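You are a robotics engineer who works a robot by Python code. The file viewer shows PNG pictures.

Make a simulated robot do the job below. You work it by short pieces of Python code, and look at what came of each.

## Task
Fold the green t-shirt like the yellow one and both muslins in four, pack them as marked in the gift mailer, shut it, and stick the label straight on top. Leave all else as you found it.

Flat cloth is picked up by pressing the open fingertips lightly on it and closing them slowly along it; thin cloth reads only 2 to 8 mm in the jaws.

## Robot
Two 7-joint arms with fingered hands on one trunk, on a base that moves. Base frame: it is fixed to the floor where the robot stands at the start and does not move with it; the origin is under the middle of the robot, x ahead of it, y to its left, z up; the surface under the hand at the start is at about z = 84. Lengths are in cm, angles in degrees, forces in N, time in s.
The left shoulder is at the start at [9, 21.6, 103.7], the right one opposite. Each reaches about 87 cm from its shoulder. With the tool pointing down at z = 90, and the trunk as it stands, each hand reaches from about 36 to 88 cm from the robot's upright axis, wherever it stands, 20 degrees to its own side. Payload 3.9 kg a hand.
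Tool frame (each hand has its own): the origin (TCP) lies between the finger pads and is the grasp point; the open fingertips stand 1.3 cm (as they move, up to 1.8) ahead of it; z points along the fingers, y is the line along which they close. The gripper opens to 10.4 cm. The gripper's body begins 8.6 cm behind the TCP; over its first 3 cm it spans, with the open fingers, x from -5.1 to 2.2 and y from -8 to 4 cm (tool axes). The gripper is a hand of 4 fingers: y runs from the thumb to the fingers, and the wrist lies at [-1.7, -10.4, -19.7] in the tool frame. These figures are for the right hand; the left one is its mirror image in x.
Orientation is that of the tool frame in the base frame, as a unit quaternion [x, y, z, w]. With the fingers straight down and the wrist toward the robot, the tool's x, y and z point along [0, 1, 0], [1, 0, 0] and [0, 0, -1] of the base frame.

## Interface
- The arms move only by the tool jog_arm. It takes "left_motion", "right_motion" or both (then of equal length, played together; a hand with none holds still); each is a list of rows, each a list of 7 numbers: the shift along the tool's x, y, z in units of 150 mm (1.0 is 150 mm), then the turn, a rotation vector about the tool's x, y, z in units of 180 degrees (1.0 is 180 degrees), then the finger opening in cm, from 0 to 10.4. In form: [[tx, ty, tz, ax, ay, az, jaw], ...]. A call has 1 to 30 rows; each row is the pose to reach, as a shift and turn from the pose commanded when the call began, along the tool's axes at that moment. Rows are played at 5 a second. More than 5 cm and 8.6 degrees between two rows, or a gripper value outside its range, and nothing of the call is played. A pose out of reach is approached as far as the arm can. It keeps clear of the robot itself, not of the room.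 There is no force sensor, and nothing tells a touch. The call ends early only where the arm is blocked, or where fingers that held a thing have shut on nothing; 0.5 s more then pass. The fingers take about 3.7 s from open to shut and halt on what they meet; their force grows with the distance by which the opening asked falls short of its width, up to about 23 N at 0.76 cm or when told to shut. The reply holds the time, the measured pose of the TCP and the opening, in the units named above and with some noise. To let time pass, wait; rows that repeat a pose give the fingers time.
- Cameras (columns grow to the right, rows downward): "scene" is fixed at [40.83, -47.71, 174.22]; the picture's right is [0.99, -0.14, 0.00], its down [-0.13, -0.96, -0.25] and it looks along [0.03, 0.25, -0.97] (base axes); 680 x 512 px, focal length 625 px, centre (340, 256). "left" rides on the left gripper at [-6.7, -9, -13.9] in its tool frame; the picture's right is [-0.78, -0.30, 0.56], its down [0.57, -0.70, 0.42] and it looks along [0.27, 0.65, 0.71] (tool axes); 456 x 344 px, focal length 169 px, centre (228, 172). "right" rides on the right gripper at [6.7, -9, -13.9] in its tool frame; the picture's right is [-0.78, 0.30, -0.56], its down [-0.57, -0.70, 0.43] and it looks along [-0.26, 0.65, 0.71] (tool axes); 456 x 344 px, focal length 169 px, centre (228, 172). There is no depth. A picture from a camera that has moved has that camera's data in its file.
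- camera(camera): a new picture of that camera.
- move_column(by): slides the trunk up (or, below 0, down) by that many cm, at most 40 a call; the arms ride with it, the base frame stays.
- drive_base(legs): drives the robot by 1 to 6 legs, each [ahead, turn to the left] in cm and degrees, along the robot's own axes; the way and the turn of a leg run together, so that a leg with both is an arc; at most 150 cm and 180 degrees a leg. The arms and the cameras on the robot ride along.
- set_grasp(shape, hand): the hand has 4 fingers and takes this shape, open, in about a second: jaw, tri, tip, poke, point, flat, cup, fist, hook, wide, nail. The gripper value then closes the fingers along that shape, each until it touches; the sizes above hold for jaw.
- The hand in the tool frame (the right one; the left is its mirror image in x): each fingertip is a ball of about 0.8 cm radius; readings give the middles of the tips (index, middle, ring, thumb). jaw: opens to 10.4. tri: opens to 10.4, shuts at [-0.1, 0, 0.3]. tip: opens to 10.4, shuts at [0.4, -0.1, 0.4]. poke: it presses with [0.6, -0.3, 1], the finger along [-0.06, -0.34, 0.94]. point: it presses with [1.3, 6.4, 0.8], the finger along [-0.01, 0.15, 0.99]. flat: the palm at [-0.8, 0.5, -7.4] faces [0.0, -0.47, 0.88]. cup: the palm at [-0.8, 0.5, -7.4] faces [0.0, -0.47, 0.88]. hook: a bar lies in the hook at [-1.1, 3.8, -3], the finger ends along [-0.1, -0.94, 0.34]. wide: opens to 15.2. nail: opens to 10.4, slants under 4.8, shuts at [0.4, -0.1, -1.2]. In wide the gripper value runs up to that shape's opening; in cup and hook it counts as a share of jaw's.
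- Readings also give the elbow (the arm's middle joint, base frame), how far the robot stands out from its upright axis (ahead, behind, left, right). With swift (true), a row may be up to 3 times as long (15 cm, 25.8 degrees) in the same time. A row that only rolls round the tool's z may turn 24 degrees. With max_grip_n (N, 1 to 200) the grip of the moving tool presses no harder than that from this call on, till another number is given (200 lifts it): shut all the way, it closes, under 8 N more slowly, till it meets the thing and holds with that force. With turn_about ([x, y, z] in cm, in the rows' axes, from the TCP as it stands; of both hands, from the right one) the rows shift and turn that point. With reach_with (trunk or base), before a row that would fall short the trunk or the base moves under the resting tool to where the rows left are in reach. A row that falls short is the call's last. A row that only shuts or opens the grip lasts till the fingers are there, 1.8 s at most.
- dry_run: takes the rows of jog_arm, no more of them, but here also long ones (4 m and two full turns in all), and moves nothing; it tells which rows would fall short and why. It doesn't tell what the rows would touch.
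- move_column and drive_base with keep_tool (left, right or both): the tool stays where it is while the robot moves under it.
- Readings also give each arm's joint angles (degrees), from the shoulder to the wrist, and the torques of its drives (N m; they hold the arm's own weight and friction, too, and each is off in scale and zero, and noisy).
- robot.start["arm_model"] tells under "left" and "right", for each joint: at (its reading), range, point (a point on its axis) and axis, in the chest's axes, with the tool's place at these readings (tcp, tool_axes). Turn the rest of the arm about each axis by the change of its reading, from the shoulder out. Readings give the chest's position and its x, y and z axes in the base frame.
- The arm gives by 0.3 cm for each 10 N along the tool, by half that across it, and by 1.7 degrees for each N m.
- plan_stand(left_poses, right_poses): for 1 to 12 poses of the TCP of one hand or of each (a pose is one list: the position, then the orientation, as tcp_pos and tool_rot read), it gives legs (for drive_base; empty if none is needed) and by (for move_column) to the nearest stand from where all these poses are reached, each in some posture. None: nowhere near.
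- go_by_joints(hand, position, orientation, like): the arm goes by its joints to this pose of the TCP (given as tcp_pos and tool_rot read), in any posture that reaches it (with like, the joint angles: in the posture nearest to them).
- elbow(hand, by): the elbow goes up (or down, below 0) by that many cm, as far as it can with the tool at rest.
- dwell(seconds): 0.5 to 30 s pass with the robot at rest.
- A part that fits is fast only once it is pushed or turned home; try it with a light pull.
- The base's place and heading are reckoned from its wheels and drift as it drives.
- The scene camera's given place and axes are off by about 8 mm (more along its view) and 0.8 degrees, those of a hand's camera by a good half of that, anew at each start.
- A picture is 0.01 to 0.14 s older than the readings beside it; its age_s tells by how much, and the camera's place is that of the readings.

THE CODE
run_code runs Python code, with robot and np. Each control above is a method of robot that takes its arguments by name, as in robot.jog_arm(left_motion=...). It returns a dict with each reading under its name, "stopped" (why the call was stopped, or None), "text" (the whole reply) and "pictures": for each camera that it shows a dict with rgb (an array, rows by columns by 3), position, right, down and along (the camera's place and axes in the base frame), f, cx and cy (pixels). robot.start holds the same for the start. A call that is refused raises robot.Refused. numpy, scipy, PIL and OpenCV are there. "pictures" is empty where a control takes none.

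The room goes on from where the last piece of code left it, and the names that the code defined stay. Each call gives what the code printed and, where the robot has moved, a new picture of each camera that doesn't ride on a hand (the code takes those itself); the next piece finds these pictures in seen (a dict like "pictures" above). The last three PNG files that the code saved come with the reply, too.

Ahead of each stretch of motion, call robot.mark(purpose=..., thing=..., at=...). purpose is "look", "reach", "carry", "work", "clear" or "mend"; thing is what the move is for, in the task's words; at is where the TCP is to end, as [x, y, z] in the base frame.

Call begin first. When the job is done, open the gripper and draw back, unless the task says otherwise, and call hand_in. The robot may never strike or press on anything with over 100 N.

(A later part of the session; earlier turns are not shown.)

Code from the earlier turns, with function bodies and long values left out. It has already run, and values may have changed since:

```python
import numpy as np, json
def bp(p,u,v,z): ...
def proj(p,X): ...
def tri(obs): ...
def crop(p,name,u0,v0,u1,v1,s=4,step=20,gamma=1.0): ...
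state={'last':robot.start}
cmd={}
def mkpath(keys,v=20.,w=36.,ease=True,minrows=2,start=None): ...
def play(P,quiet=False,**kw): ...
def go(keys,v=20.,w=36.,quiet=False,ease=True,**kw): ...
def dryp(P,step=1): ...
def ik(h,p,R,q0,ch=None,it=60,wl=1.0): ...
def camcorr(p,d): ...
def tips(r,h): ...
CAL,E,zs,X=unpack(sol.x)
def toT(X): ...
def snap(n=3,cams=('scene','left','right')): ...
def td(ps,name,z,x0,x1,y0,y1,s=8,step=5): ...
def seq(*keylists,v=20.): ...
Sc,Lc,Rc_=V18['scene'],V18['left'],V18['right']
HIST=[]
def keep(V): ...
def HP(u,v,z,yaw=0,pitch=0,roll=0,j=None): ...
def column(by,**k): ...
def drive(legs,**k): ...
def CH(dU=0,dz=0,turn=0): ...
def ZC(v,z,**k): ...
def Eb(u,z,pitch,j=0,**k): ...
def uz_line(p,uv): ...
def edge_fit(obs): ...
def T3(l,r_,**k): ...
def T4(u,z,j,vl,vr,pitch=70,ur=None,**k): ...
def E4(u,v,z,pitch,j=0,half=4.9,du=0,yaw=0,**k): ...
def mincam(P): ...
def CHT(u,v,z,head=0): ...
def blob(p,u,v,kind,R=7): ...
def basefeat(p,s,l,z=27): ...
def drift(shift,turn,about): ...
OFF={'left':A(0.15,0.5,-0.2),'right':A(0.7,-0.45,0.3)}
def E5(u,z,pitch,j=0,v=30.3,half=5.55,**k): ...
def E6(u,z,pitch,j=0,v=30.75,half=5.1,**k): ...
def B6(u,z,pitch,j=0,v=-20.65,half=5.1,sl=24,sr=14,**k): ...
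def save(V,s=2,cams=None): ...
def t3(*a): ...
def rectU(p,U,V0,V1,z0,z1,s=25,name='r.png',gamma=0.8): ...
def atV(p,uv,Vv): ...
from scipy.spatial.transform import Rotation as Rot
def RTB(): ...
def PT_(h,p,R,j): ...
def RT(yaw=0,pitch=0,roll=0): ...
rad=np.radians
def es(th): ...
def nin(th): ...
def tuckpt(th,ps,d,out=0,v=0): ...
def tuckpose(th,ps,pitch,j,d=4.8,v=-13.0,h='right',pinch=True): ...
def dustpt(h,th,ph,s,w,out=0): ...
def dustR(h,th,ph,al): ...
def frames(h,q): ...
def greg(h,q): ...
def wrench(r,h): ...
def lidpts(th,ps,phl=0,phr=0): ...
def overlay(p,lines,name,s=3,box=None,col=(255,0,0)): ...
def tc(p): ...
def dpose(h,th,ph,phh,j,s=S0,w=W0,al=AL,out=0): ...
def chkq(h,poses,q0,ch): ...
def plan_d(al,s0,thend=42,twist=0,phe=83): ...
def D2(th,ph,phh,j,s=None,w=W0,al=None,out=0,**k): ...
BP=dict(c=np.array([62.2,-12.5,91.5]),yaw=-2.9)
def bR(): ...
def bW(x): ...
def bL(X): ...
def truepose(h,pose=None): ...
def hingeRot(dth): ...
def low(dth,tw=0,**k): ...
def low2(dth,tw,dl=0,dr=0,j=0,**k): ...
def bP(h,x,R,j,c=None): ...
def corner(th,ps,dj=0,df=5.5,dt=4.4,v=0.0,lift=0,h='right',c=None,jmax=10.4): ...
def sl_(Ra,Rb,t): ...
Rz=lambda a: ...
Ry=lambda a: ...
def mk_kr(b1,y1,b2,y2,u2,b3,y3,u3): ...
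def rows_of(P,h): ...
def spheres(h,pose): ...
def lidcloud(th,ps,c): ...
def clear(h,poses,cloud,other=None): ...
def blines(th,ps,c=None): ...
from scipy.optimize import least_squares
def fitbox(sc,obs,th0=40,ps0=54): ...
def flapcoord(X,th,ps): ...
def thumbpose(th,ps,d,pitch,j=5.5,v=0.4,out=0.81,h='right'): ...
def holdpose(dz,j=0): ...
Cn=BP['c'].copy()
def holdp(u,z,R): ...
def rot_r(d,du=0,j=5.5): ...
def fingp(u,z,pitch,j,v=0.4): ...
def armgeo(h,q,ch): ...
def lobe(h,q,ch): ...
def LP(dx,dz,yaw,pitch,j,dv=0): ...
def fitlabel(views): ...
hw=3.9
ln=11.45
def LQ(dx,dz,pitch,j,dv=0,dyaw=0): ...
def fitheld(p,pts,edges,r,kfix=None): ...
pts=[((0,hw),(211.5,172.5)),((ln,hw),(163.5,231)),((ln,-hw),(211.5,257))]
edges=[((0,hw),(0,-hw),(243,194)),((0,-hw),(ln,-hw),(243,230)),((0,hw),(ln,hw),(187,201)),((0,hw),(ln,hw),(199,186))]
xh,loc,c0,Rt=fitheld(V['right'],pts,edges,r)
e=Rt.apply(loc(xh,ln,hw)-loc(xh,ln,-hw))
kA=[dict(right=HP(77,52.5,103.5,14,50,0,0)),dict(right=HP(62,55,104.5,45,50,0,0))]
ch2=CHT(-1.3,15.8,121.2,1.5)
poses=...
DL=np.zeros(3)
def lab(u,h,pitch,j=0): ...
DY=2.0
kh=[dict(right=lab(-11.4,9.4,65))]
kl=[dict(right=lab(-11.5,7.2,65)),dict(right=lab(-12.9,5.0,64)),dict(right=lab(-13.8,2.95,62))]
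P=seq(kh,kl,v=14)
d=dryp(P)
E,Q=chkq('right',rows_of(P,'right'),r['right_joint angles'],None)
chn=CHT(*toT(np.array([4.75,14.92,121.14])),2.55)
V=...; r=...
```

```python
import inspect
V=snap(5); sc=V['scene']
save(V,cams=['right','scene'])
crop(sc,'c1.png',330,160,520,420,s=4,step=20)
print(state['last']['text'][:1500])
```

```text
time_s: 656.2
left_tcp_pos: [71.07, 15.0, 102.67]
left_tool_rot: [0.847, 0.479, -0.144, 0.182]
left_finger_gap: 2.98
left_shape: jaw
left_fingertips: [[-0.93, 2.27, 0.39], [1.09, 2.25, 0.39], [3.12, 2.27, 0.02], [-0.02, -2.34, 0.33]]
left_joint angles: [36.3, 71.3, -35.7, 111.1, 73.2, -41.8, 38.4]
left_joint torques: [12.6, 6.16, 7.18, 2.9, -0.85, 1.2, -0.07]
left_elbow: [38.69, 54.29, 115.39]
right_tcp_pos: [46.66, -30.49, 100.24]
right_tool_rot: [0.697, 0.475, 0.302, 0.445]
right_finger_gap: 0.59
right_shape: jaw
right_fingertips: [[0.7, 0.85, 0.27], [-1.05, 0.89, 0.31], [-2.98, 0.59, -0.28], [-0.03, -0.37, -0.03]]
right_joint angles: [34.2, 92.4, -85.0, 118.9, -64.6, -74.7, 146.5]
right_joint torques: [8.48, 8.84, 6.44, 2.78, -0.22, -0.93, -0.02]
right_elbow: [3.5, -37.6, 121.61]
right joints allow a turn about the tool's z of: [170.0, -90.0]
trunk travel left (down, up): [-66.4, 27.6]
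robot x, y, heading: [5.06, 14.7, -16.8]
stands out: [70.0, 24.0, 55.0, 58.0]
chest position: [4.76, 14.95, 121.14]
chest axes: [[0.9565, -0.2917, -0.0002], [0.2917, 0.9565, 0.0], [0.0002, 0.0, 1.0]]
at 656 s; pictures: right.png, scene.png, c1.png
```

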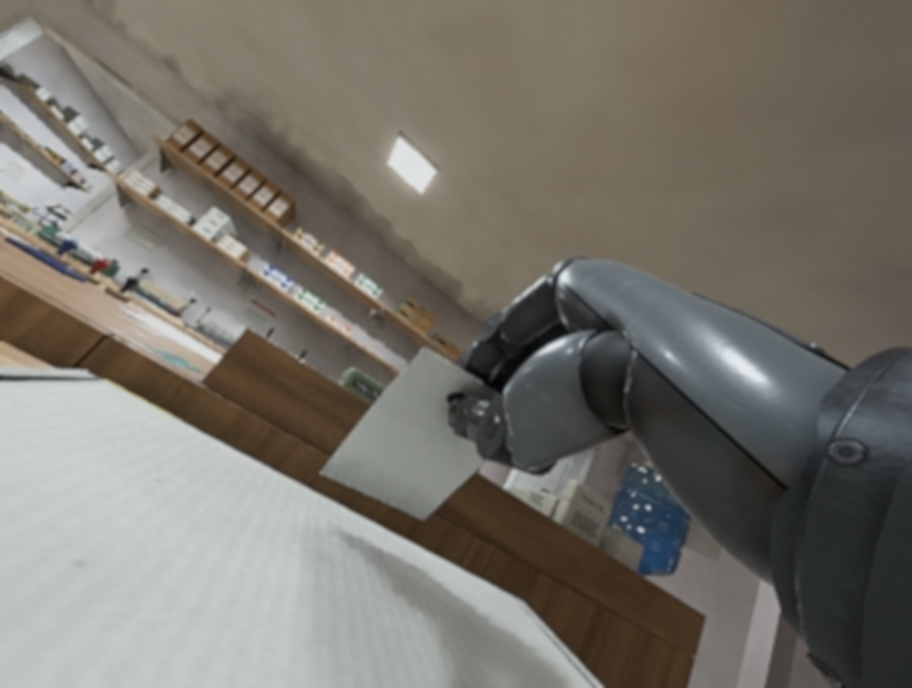

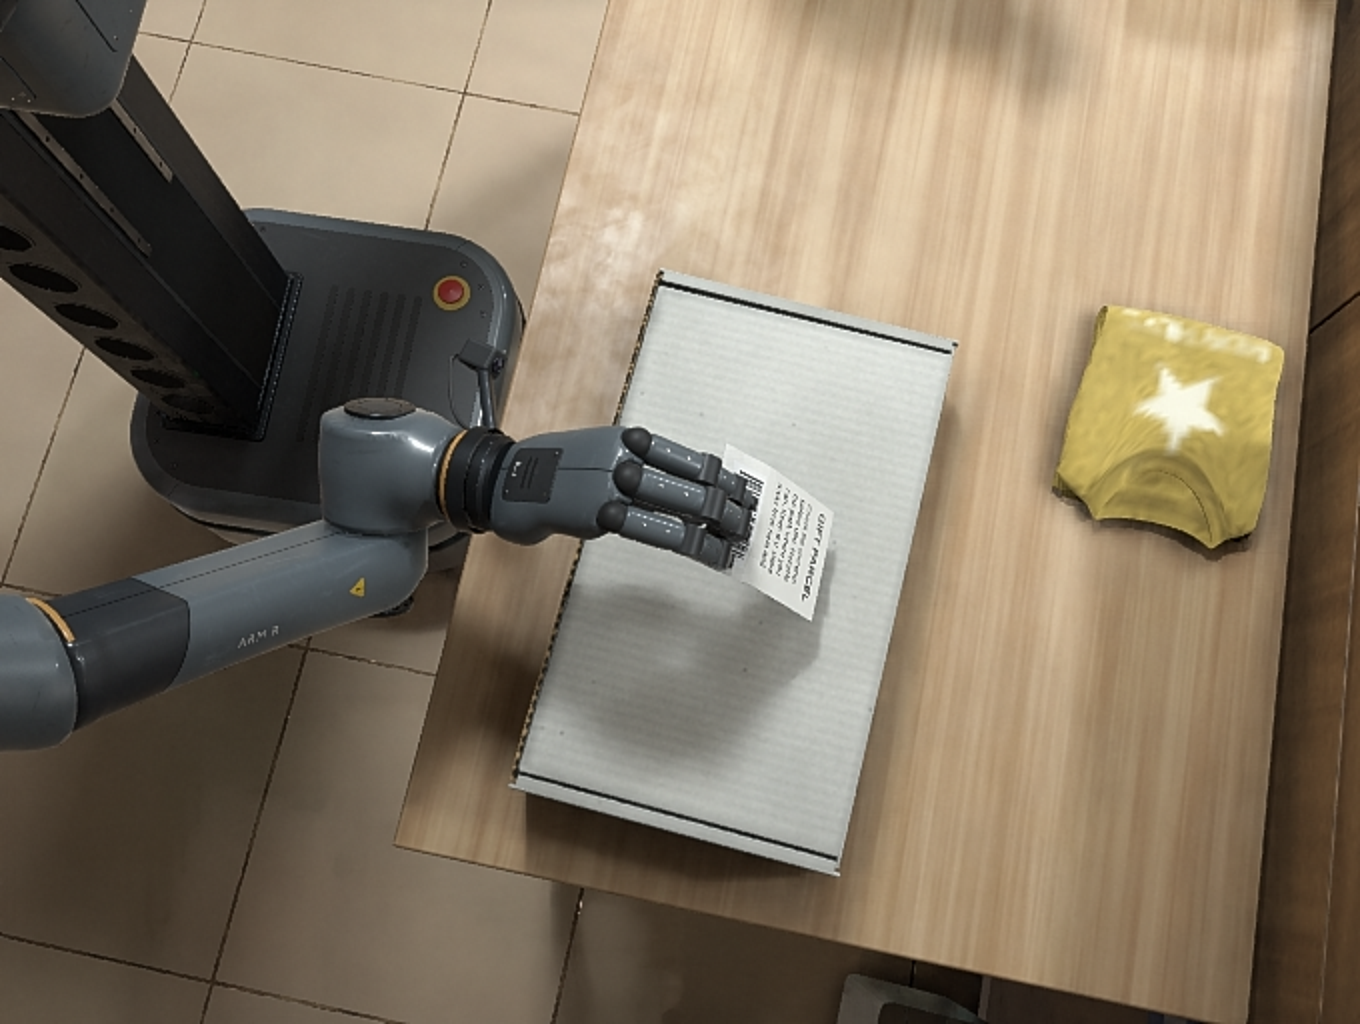

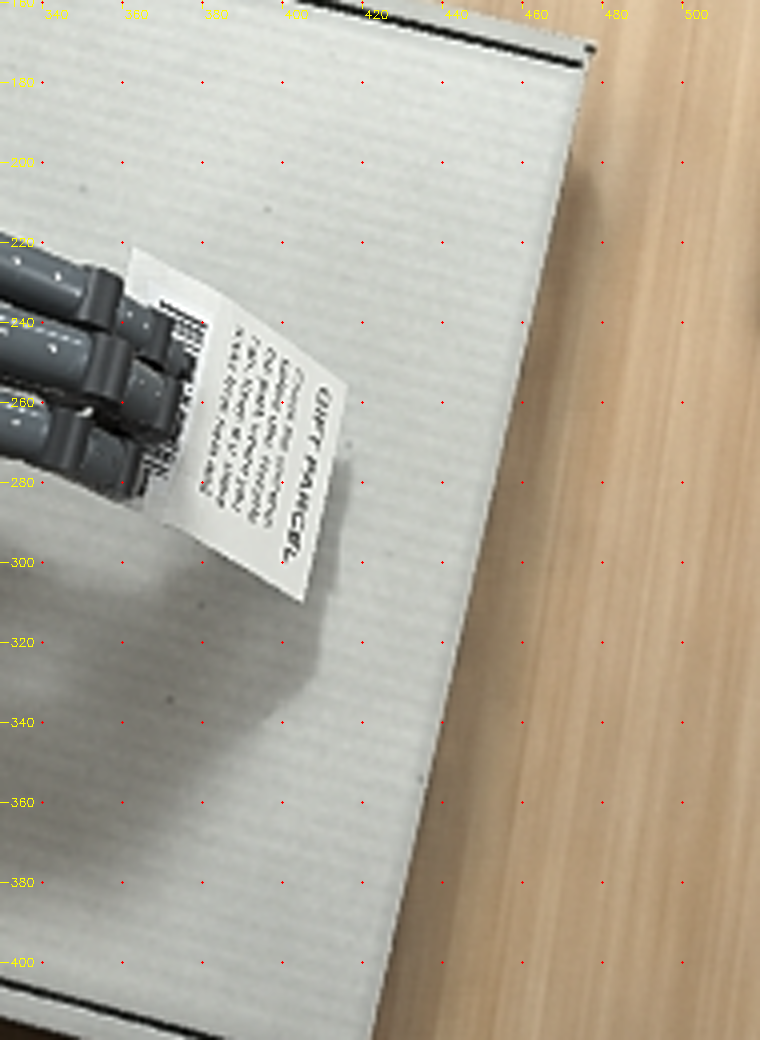

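```python
crop(sc,'c1.png',350,210,430,320,s=9,step=10)
crop(V['right'],'c2.png',145,160,265,280,s=8,step=10)
overlay(sc,blines(0,90),'c3.png',s=3,box=(240,120,500,450))
```

```text
at 656 s; pictures: c1.png, c2.png, c3.png
```

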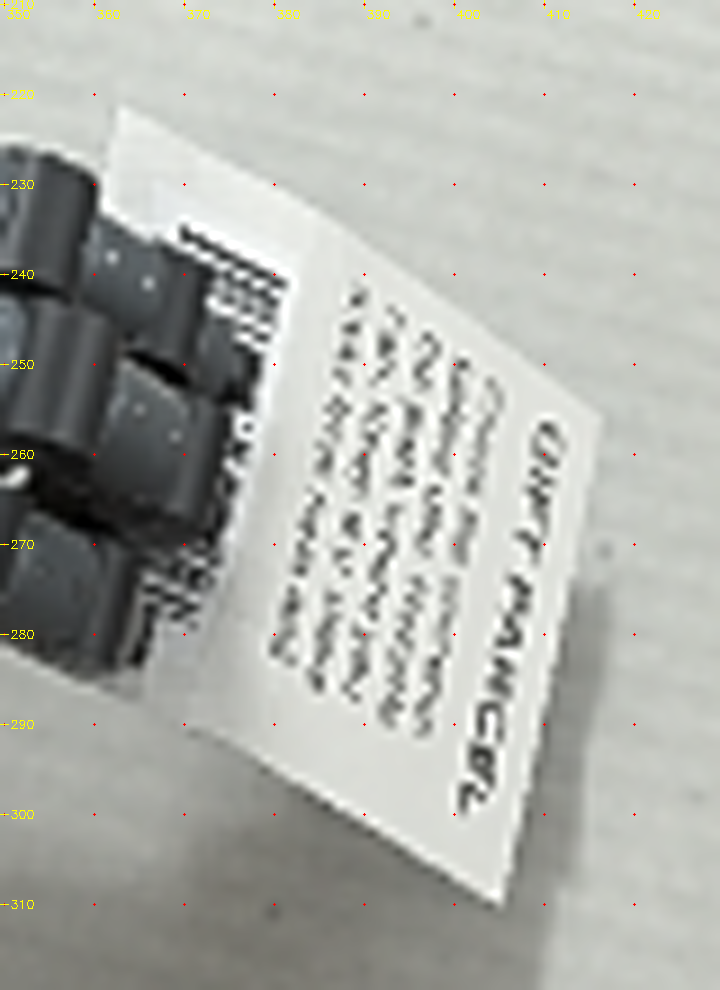

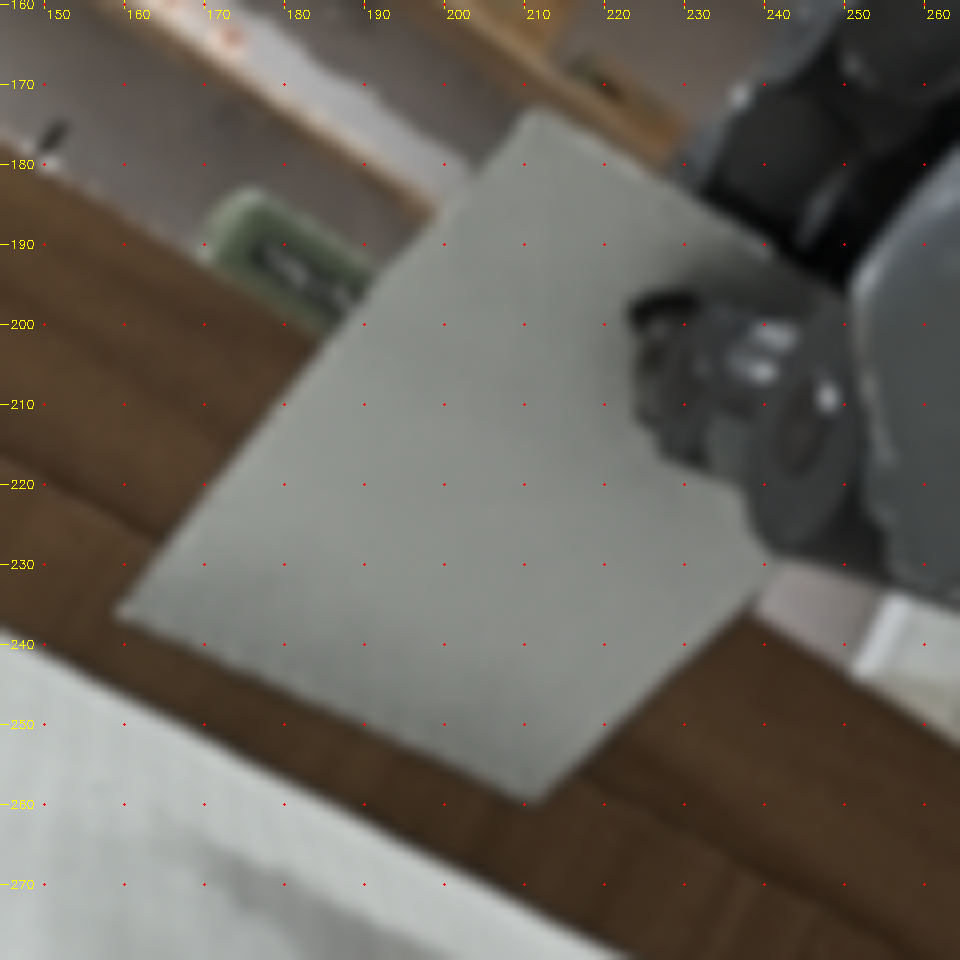

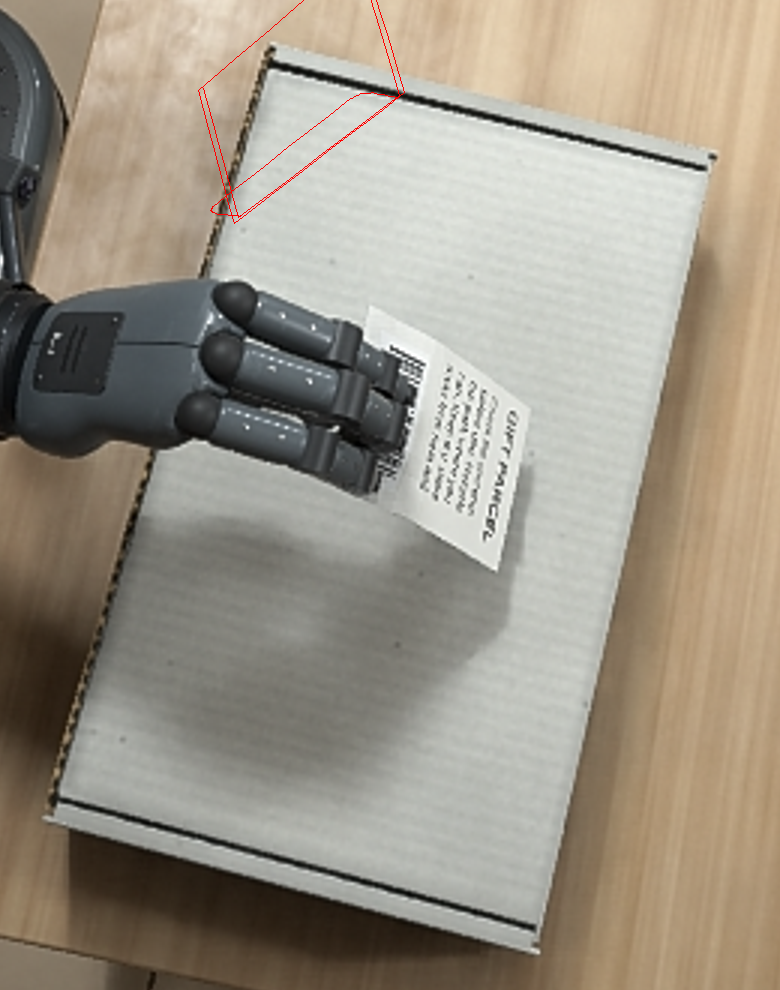

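```python
print(Rt.as_rotvec(degrees=True), [ (i,np.round(H['scene']['position'],2)) for i,H in list(enumerate(HIST))[-8:] if 'scene' in H])
def scn(p):
    q=dict(Sc); q['rgb']=p['rgb']; q['cam']='scene'; return q
sc=scn(V['scene'])
overlay(sc,blines(0,90),'c3.png',s=3,box=(240,120,500,450))
Rc=tc(V['right'])
print(np.round(Rc['position'],2))
for n,(a,b) in dict(FL=((416.6,255.8),(158.6,236.2)),FR=((405.4,310.5),(210.8,260.6)),NL=((362.5,221.2),(211.0,172.3))).items():
    X,res=tri([(sc,*a),(Rc,*b)]); print(n,np.round(bL(X),2),res)
```

```text
[ 94.58 101.25  47.15] [(102, array([ 54.41, -32.61, 174.56])), (103, array([ 54.41, -32.61, 174.56])), (104, array([ 54.41, -32.61, 174.56])), (105, array([ 54.41, -32.61, 174.56])), (106, array([ 54.41, -32.61, 174.56])), (107, array([ 54.41, -32.61, 174.56])), (108, array([-51.74, 157.58, -83.58])), (109, array([-51.74, 157.58, -83.58]))]
[37.85 -5.31 98.09]
FL [-5.6   3.87  1.7 ] [array([-0.1,  0.3]), array([-0.2, -0.2])]
FR [-5.42 -3.9   2.13] [array([-0.5,  0.6]), array([-0.5, -0.5])]
NL [-13.52   4.02  10.34] [array([ 0.1, -0.3]), array([0.2, 0.3])]
at 656 s; pictures: c3.png
```

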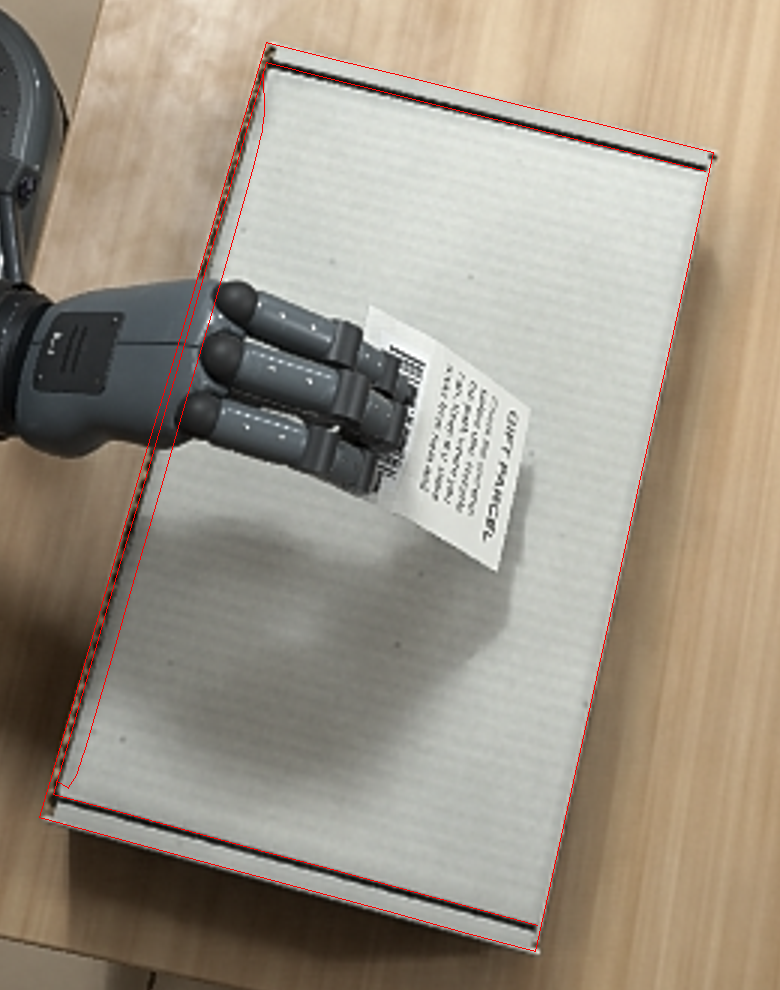

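```python
q=camcorr(V['scene']['raw'],CAL['scene'])
Rt=Rot.align_vectors([Sc[k] for k in ('right','down','along')],[q[k] for k in ('right','down','along')])[0].inv()
print(Rt.as_rotvec(degrees=True), Rt.inv().apply(q['position']))
kl=[dict(right=lab(-11.05,7.3,65)),dict(right=lab(-12.8,5.0,64)),dict(right=lab(-13.85,2.95,62))]
P=mkpath(kl,v=4.5); t=dryp(P); print(len(P['right']),t)
w0=wrench(state['last'],'right')[0]
if t.startswith('every'):
    robot.mark(purpose='carry',thing='label',at=list(map(float,kl[-1]['right'][0])))
    r=play(P); print(np.round(wrench(r,'right')[0]-w0,1))
    V=keep(snap(4)); sc=V['scene']; save(V,cams=['right']); crop(sc,'c1.png',320,200,450,340,s=7,step=10)
```

```text
[  0.    -0.   -19.35] [ 54.42 -32.62 174.56]
10 every row is in reach
right fingertips at the last pose, as now bent (base frame): [[45.2, -29.1, 94.5], [44.6, -30.8, 94.6], [43.3, -32.4, 94.5], [44.2, -29.5, 93.6]]
right tcp [ 51.09 -12.47  93.85] err [-0.01 -0.03 -0.03] rot [-0.  -0.  -0.2] gap 0.58 elbow [ 16. -33. 119.] q [31.2, 86.3, -89.7, 113.6, -67.9, -78.1, 147.8]
t 658.6 stopped None chest [ -1.27  16.02 121.31]
[-1.6 -0.7  1.7]
at 659 s; pictures: scene, right.png, c1.png
```

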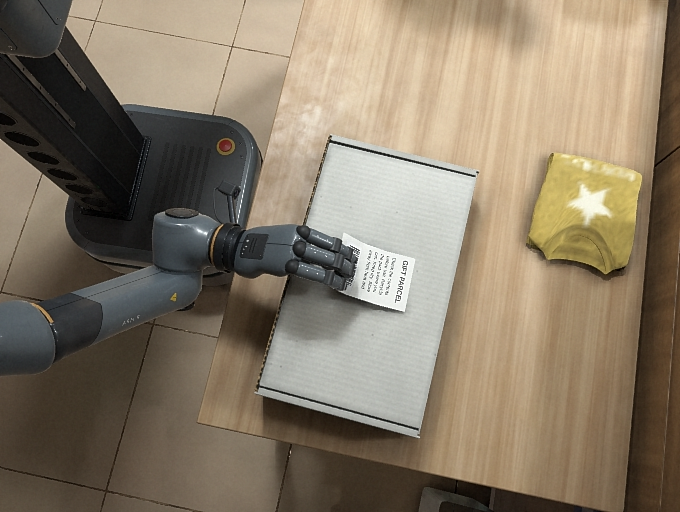

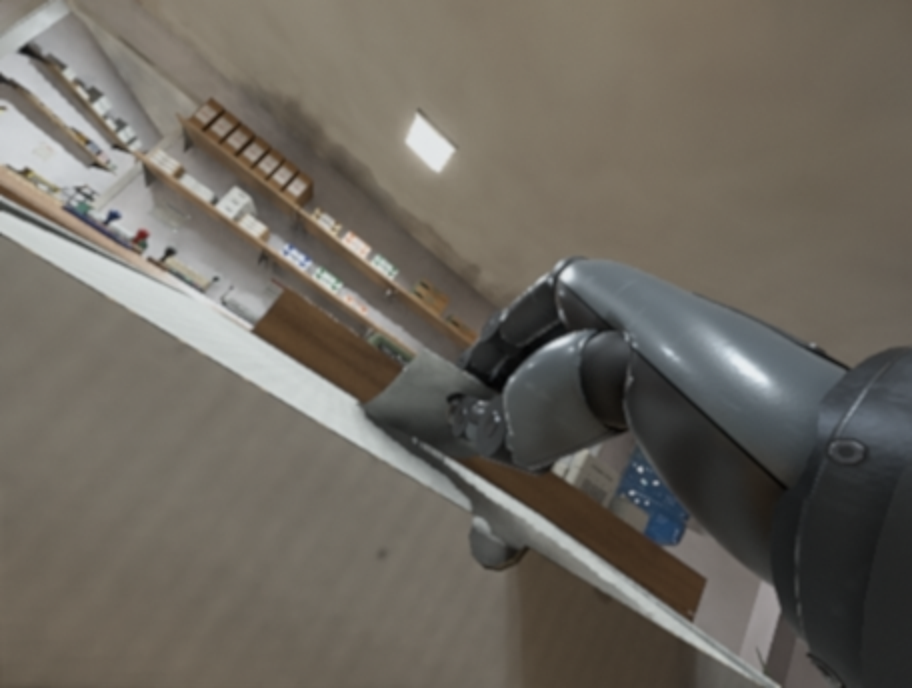

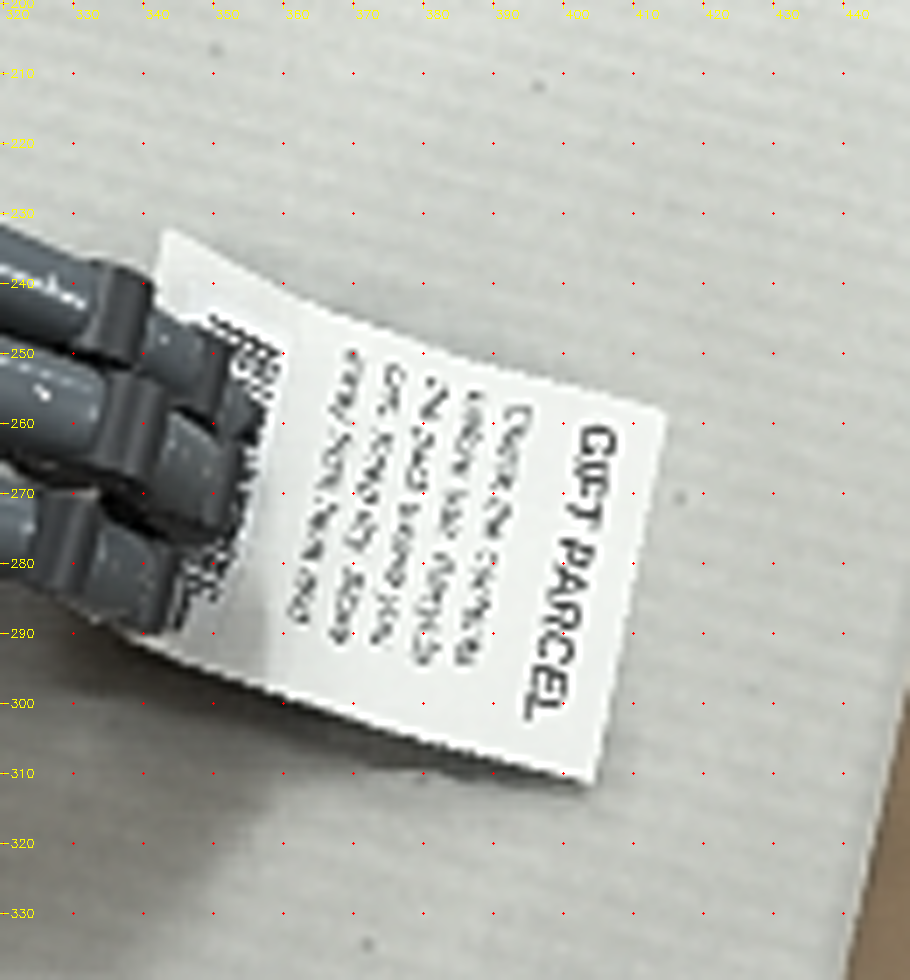

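```python
a=bL(bp(sc,414.7,258.4,91.65)); b=bL(bp(sc,404.3,311.6,91.65)); print(a,b,np.degrees(np.arctan2(b[0]-a[0],a[1]-b[1])))
print('cam',bL(tc(V['right'])['position']))
td([sc],'c2.png',91.65,42,70,-25,-1,s=30,step=2)
r=state['last']; print(np.round([bL(np.array(toT(x))+OFF['right']) for x in tips(r,'right')],2))
```

```text
[-5.67  3.93  0.15] [-5.35 -3.61  0.15] 2.3741482192445935
cam [-31.74   6.52   1.1 ]
[[-14.2    0.66   3.32]
 [-14.07  -1.08   3.49]
 [-14.66  -3.03   3.51]
 [-15.    -0.1    2.54]]
at 659 s; pictures: c2.png
```

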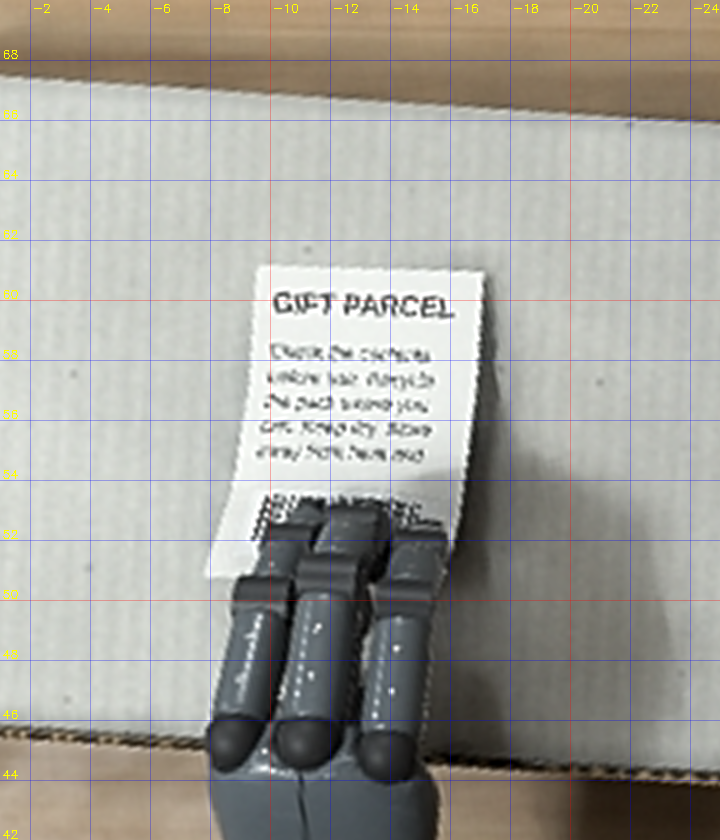

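```python
DY=0.4; DL=np.array([0,0.22,0])
k1=lab(-13.85,2.95,62); k2=lab(-13.95,3.8,62,2.0); k3=lab(-17.6,3.95,62,2.0)
Pa=mkpath([dict(right=k1,t=0.25)],ease=False)
Pb=mkpath([dict(right=k2,t=0.7),dict(right=k3,t=0.6)],start=dict(right=k1))
cl=lidcloud(0,90,Cn); print(clear('right',Pa['right']+Pb['right'],cl))
t=dryp(dict(right=Pa['right']+Pb['right'])); print(t)
if t.startswith('every'):
    robot.mark(purpose='clear',thing='label',at=list(map(float,k3[0])))
    r=play(dict(right=Pa['right']+Pb['right'])); print(np.round(wrench(r,'right')[0]-w0,1))
    V=keep(snap(4)); sc=V['scene']; save(V,cams=['right']); td([sc],'c2.png',91.65,42,70,-25,-1,s=30,step=2)
```

```text
[(0.6, 2.0), (0.6, 2.0), (0.6, 2.0), (0.7, 2.0), (0.8, 2.0), (0.9, 2.0), (1.0, 2.0), (1.0, 2.0), (1.1, 2.0), (1.1, 0.0), (1.1, 0.0)]
every row is in reach
right fingertips at the last pose, as now bent (base frame): [[41.8, -27.4, 95.4], [41.2, -29.1, 95.6], [39.9, -30.6, 95.5], [40.9, -27.8, 94.6]]
right tcp [ 47.37 -11.91  94.83] err [-0.    0.04 -0.05] rot [-0.  -0.2 -0.1] gap 2.01 elbow [ 15. -34. 119.] q [27.5, 88.9, -90.0, 120.4, -68.8, -83.2, 144.5]
t 661.3 stopped None chest [ -1.23  16.02 121.31]
[-1.2 -0.2  0.8]
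at 662 s; pictures: scene, right.png, c2.png
```

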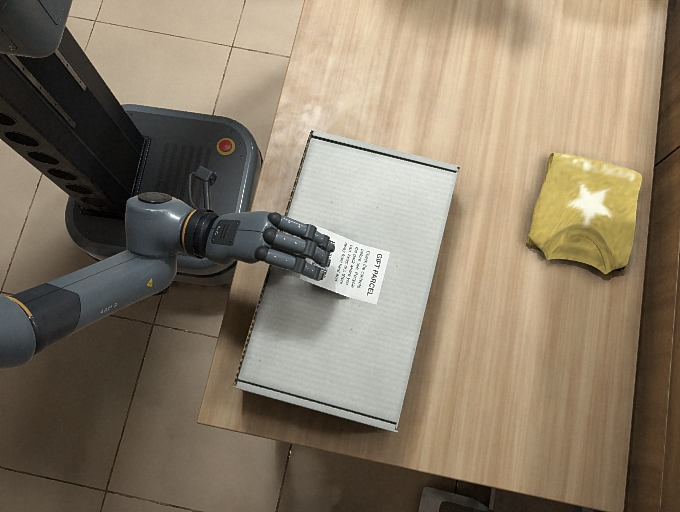

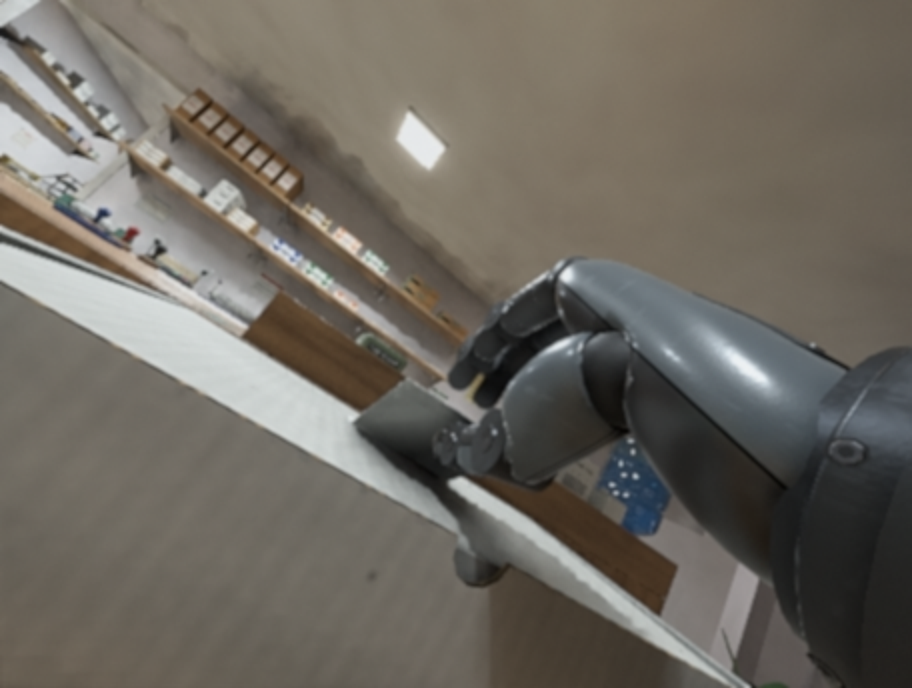

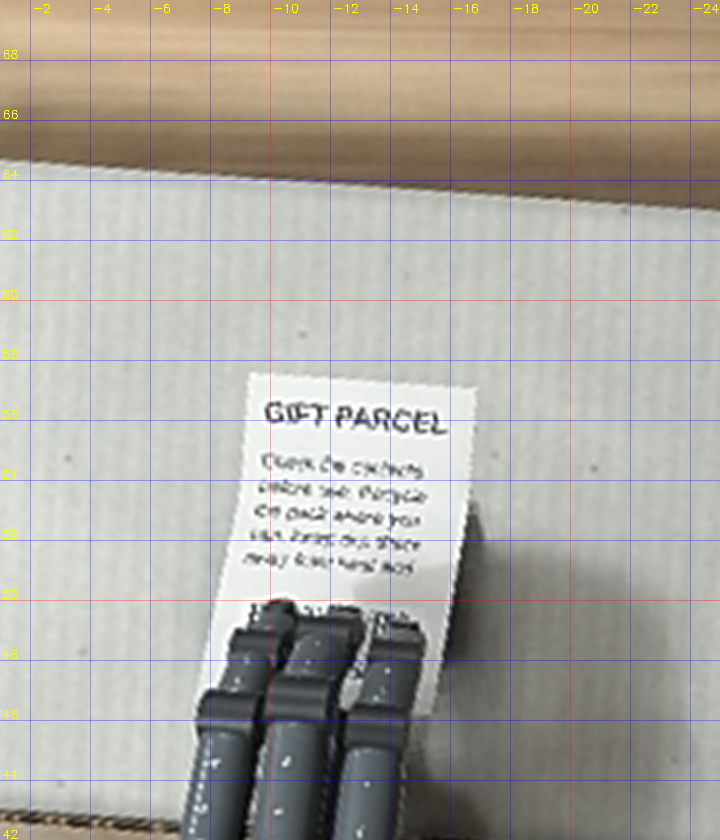

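```python
crop(sc,'c1.png',225,120,470,440,s=3,step=20)
x=fitbox(sc,dict(FL=(311.5,130.5),BL=(459.8,166.3),BR=(397.3,431),FR=(233.8,385)),0,90)
print(truepose('left')[0], (truepose('left')[1]).as_matrix().round(2))
```

```text
fit [ 63.78 -13.6   -3.94   0.    90.  ] res [ 0.1 -1.3  0.2 -0.1  0.4  0.3 -0.6  0.8]
[ 61.3   39.01 102.46] [[ 0.21  0.97  0.09]
 [ 0.88 -0.16 -0.44]
 [-0.42  0.17 -0.89]]
at 662 s; pictures: c1.png
```

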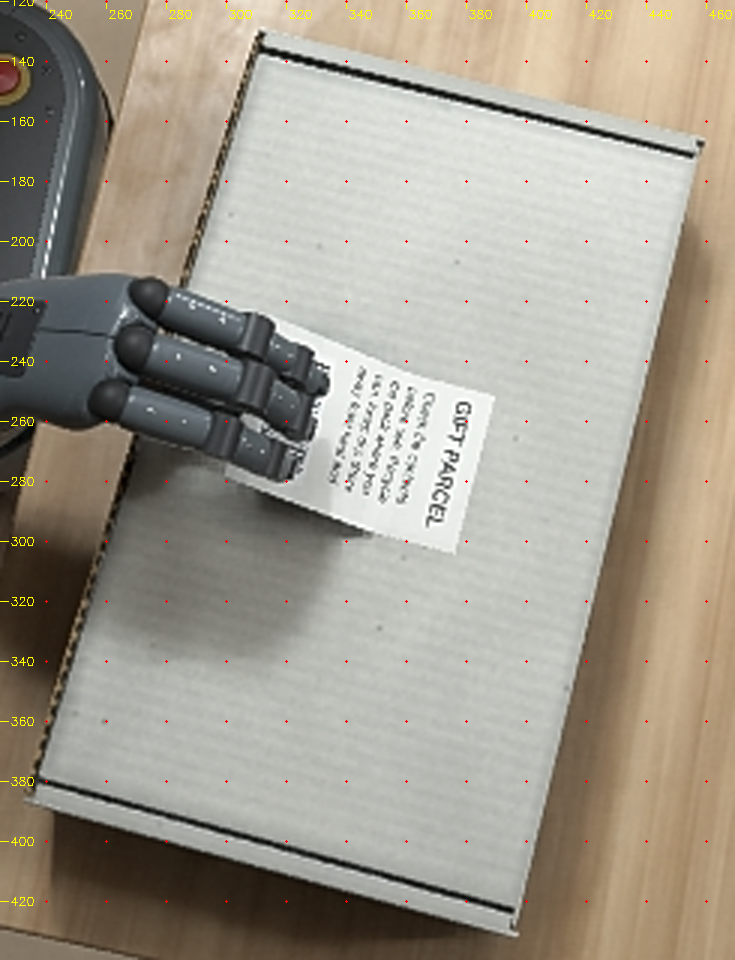

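```python
Cold=Cn.copy(); Cn=np.array([63.72,-13.6,91.5]); BP['c']=Cn; BP['yaw']=-3.94
a=bL(bp(sc,389.3,251.8,91.65)); b=bL(bp(sc,376.3,303.8,91.65)); print(a,b,np.degrees(np.arctan2(b[0]-a[0],a[1]-b[1])))
r=state['last']; print(np.round([bL(np.array(toT(x))+OFF['right']) for x in tips(r,'right')],2))
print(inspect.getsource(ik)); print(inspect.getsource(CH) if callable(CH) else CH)
print(robot.start['arm_model']['left'])
def lpress(u,v,z,yaw=-80,pitch=2,j=3.6,roll=0):
    R=RT(yaw,pitch,roll); return bP('left',np.array([u,v,z])-R.apply([0,0,0.36]),R,j)
oth=spheres('right',cmd['right'])
for yaw in (-60,-70,-80,-90):
  for pitch in (1,):
    ps=[lpress(-9.6,0,1.0,yaw,pitch)]
    P=mkpath([dict(left=lpress(-8.5,6,7,yaw,pitch)),dict(left=ps[0])])
    print(yaw,pitch,dryp(P)[:300]); print(clear('left',ps,lidcloud(0,90,Cn),oth))
```

```text
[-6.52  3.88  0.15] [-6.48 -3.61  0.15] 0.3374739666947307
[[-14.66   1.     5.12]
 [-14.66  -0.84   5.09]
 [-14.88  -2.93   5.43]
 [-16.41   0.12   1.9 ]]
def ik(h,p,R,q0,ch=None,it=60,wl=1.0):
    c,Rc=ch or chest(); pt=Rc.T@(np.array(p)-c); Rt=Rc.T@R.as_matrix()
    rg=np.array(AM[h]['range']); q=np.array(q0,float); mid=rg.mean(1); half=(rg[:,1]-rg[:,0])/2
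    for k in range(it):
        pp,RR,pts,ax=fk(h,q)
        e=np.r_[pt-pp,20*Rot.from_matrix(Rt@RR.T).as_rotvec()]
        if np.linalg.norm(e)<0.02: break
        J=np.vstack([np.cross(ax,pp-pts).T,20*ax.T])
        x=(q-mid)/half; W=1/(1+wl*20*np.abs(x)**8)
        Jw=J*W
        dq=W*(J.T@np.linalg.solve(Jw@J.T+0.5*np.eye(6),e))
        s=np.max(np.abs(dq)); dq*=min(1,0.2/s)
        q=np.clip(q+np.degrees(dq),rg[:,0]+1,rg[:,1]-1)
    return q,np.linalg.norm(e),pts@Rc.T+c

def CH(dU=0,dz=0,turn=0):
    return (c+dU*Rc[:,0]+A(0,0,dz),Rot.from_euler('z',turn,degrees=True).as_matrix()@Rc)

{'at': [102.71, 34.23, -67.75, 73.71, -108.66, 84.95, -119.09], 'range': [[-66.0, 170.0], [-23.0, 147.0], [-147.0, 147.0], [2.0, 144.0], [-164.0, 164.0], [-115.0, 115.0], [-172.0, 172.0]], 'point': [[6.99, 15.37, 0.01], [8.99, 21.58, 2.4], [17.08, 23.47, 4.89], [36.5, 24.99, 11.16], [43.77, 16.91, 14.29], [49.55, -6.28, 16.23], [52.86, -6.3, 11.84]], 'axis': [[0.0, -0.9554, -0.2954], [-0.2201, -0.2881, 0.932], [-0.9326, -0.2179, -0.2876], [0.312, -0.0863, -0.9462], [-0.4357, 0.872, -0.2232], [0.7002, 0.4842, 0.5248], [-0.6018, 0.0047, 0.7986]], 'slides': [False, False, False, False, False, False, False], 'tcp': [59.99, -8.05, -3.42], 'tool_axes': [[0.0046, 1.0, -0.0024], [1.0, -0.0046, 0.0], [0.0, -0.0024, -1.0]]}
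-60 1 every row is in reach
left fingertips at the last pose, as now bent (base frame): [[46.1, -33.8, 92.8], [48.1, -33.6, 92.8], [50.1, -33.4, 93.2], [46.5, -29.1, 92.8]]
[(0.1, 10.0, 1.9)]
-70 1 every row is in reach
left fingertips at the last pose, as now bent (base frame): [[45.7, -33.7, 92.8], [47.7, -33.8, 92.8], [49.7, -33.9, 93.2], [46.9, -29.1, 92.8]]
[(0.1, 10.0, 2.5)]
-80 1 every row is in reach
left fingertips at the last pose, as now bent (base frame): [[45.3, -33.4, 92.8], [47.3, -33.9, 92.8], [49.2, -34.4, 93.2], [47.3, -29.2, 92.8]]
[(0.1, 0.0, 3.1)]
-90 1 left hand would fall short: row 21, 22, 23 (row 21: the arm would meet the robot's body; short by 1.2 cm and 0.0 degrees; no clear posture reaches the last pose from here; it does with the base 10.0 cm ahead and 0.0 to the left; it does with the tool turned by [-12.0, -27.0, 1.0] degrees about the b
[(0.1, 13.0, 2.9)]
at 662 s; pictures: scene
```

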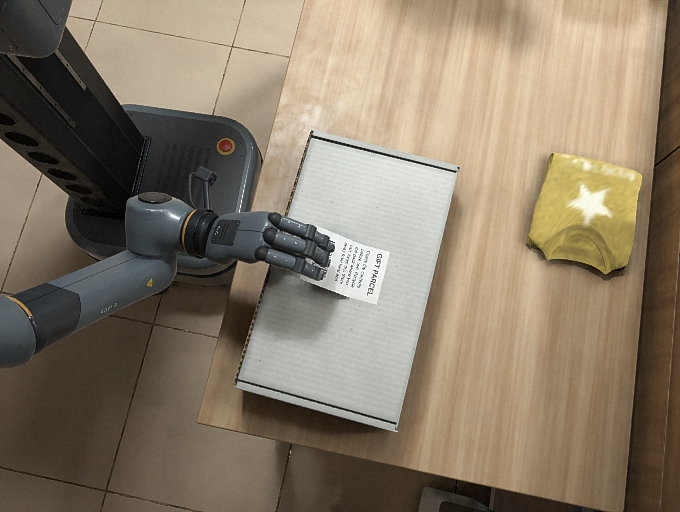

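```python
kA=[dict(left=lpress(-7.0,14,8,-70,2)),dict(left=lpress(-8.9,1.5,4.6,-79,1)),dict(left=lpress(-9.3,0.1,2.0,-80,1),v=9)]
P=mkpath(kA,v=22); t=dryp(P); print(len(P['left']),t)
cs=clear('left',P['left'],lidcloud(0,90,Cn),oth); print(cs[-8:])
if t.startswith('every') and min(c_[2] for c_ in cs)>2:
    robot.mark(purpose='reach',thing='label',at=list(map(float,kA[-1]['left'][0])))
    r=play(P); wl0=wrench(r,'left')[0]; wr0=wrench(r,'right')[0]; print(np.round(wl0,1),np.round(wr0,1))
    print(np.round([bL(np.array(toT(x))+OFF['left']) for x in tips(r,'left')],2))
    V=keep(snap(4)); sc=V['scene']; save(V,cams=['right','left']); crop(sc,'c1.png',280,170,440,330,s=5,step=20)
```

```text
18 every row is in reach
left fingertips at the last pose, as now bent (base frame): [[45.7, -33.5, 93.8], [47.6, -34.0, 93.8], [49.5, -34.4, 94.2], [47.6, -29.2, 93.8]]
[(7.3, 0.0, 13.8), (6.9, 0.0, 10.5), (6.1, 0.0, 6.9), (5.0, 0.0, 4.5), (3.8, 13.0, 3.9), (2.5, 10.0, 3.8), (1.4, 13.0, 3.7), (1.1, 13.0, 3.6)]
left tcp [ 54.36 -13.29  94.06] err [0.06 0.07 0.  ] rot [-0.2  0.  -0.3] gap 3.5 elbow [ 31.  24. 119.] q [89.1, -11.4, -72.1, 38.2, 98.9, -49.9, -27.8]
t 666.3 stopped None chest [ -1.23  15.99 121.14]
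[-1.4  2.9  4.4] [-1.1 -1.1  0.6]
[[-9.71 -2.59  2.04]
 [-7.79 -2.19  2.05]
 [-5.59 -1.81  2.35]
 [-9.79  2.9   2.03]]
at 666 s; pictures: scene, right.png, left.png, c1.png
```

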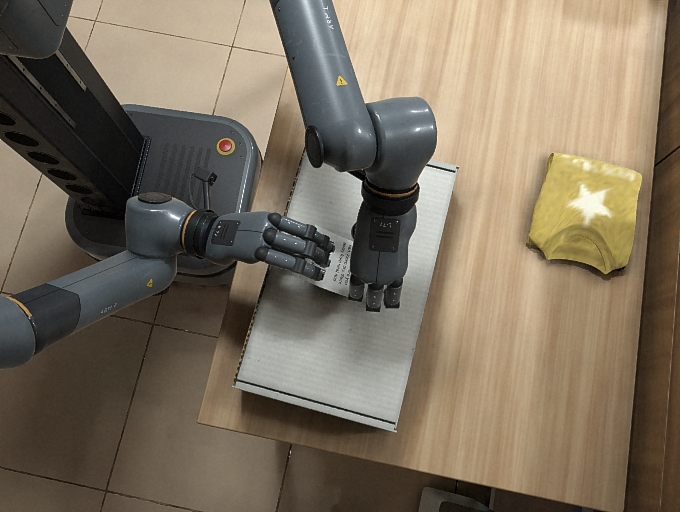

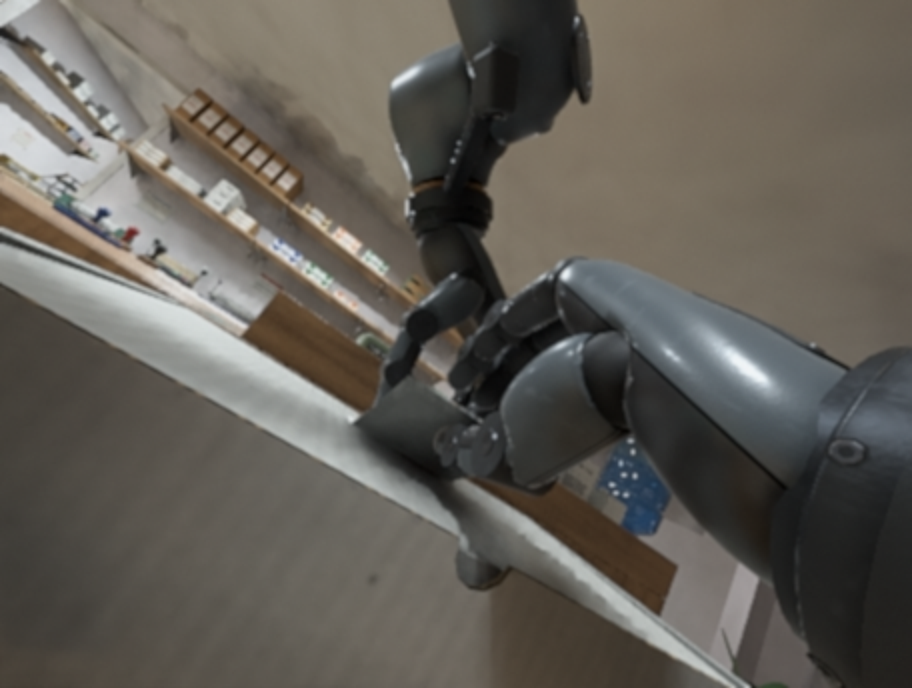

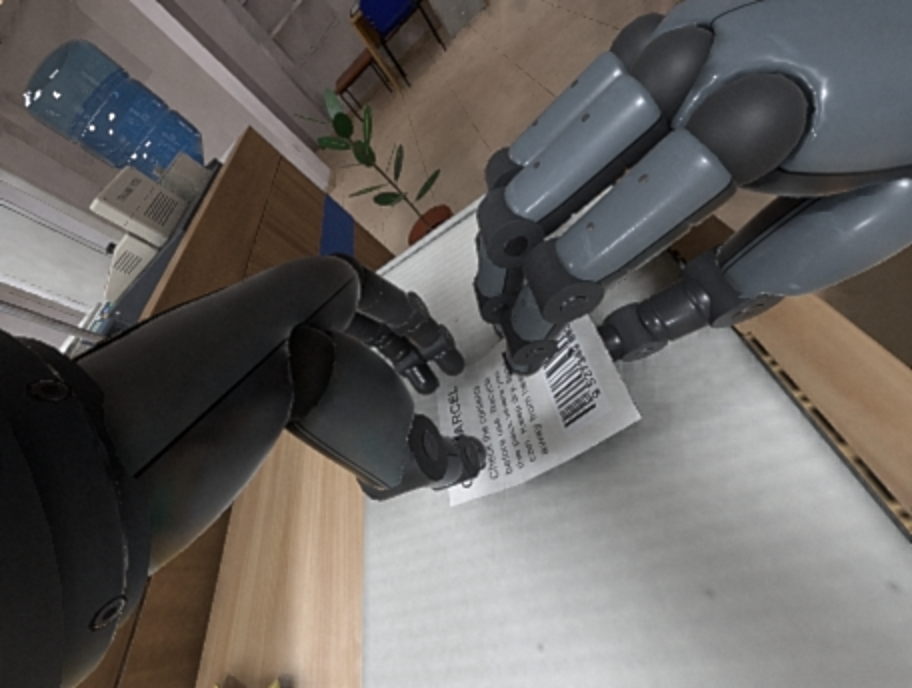

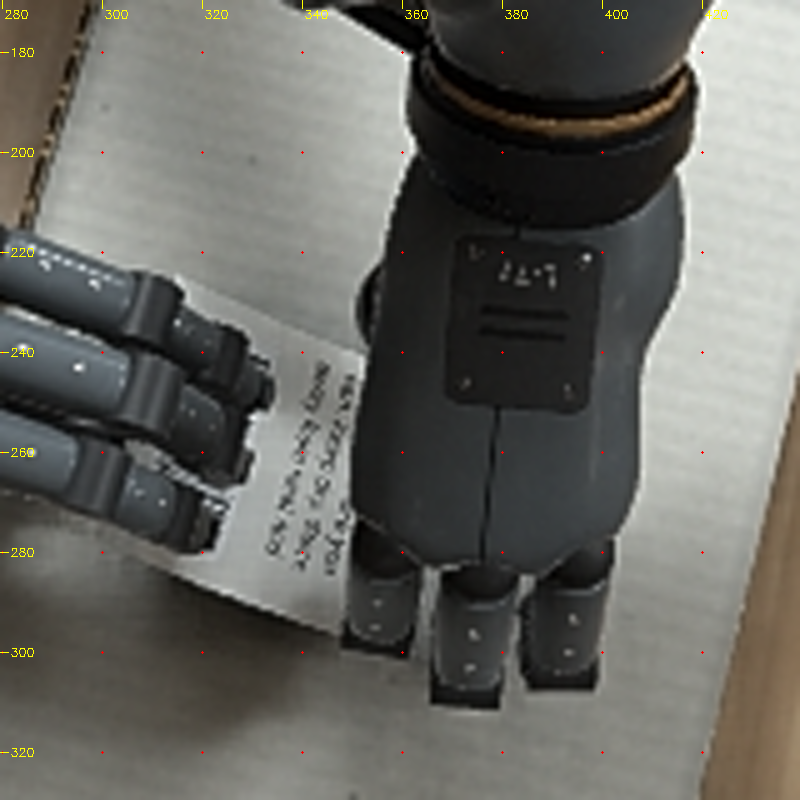

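```python
Lc=tc(V['left'])
print('far-left corner by left cam',np.round(bL(bp(Lc,225.3,252.5,91.65)),2))
X,res=tri([(Lc,320.3,209.5),(tc(V['right']),202.5,189.5)]); print('near-left',np.round(bL(X),2),res)
X,res=tri([(Lc,320.3,209.5),(sc,315.0,224.5)]); print('near-left',np.round(bL(X),2),res)
crop(V['left'],'c1.png',190,140,340,270,s=7,step=10)
```

```text
far-left corner by left cam [-7.13  4.25  0.15]
near-left [-17.33   4.1    3.18] [array([-0.3, -1.2]), array([-0.9, -0.3])]
near-left [-17.21   4.15   2.97] [array([-1.2,  0.8]), array([-0.7, -0. ])]
at 666 s; pictures: c1.png
```

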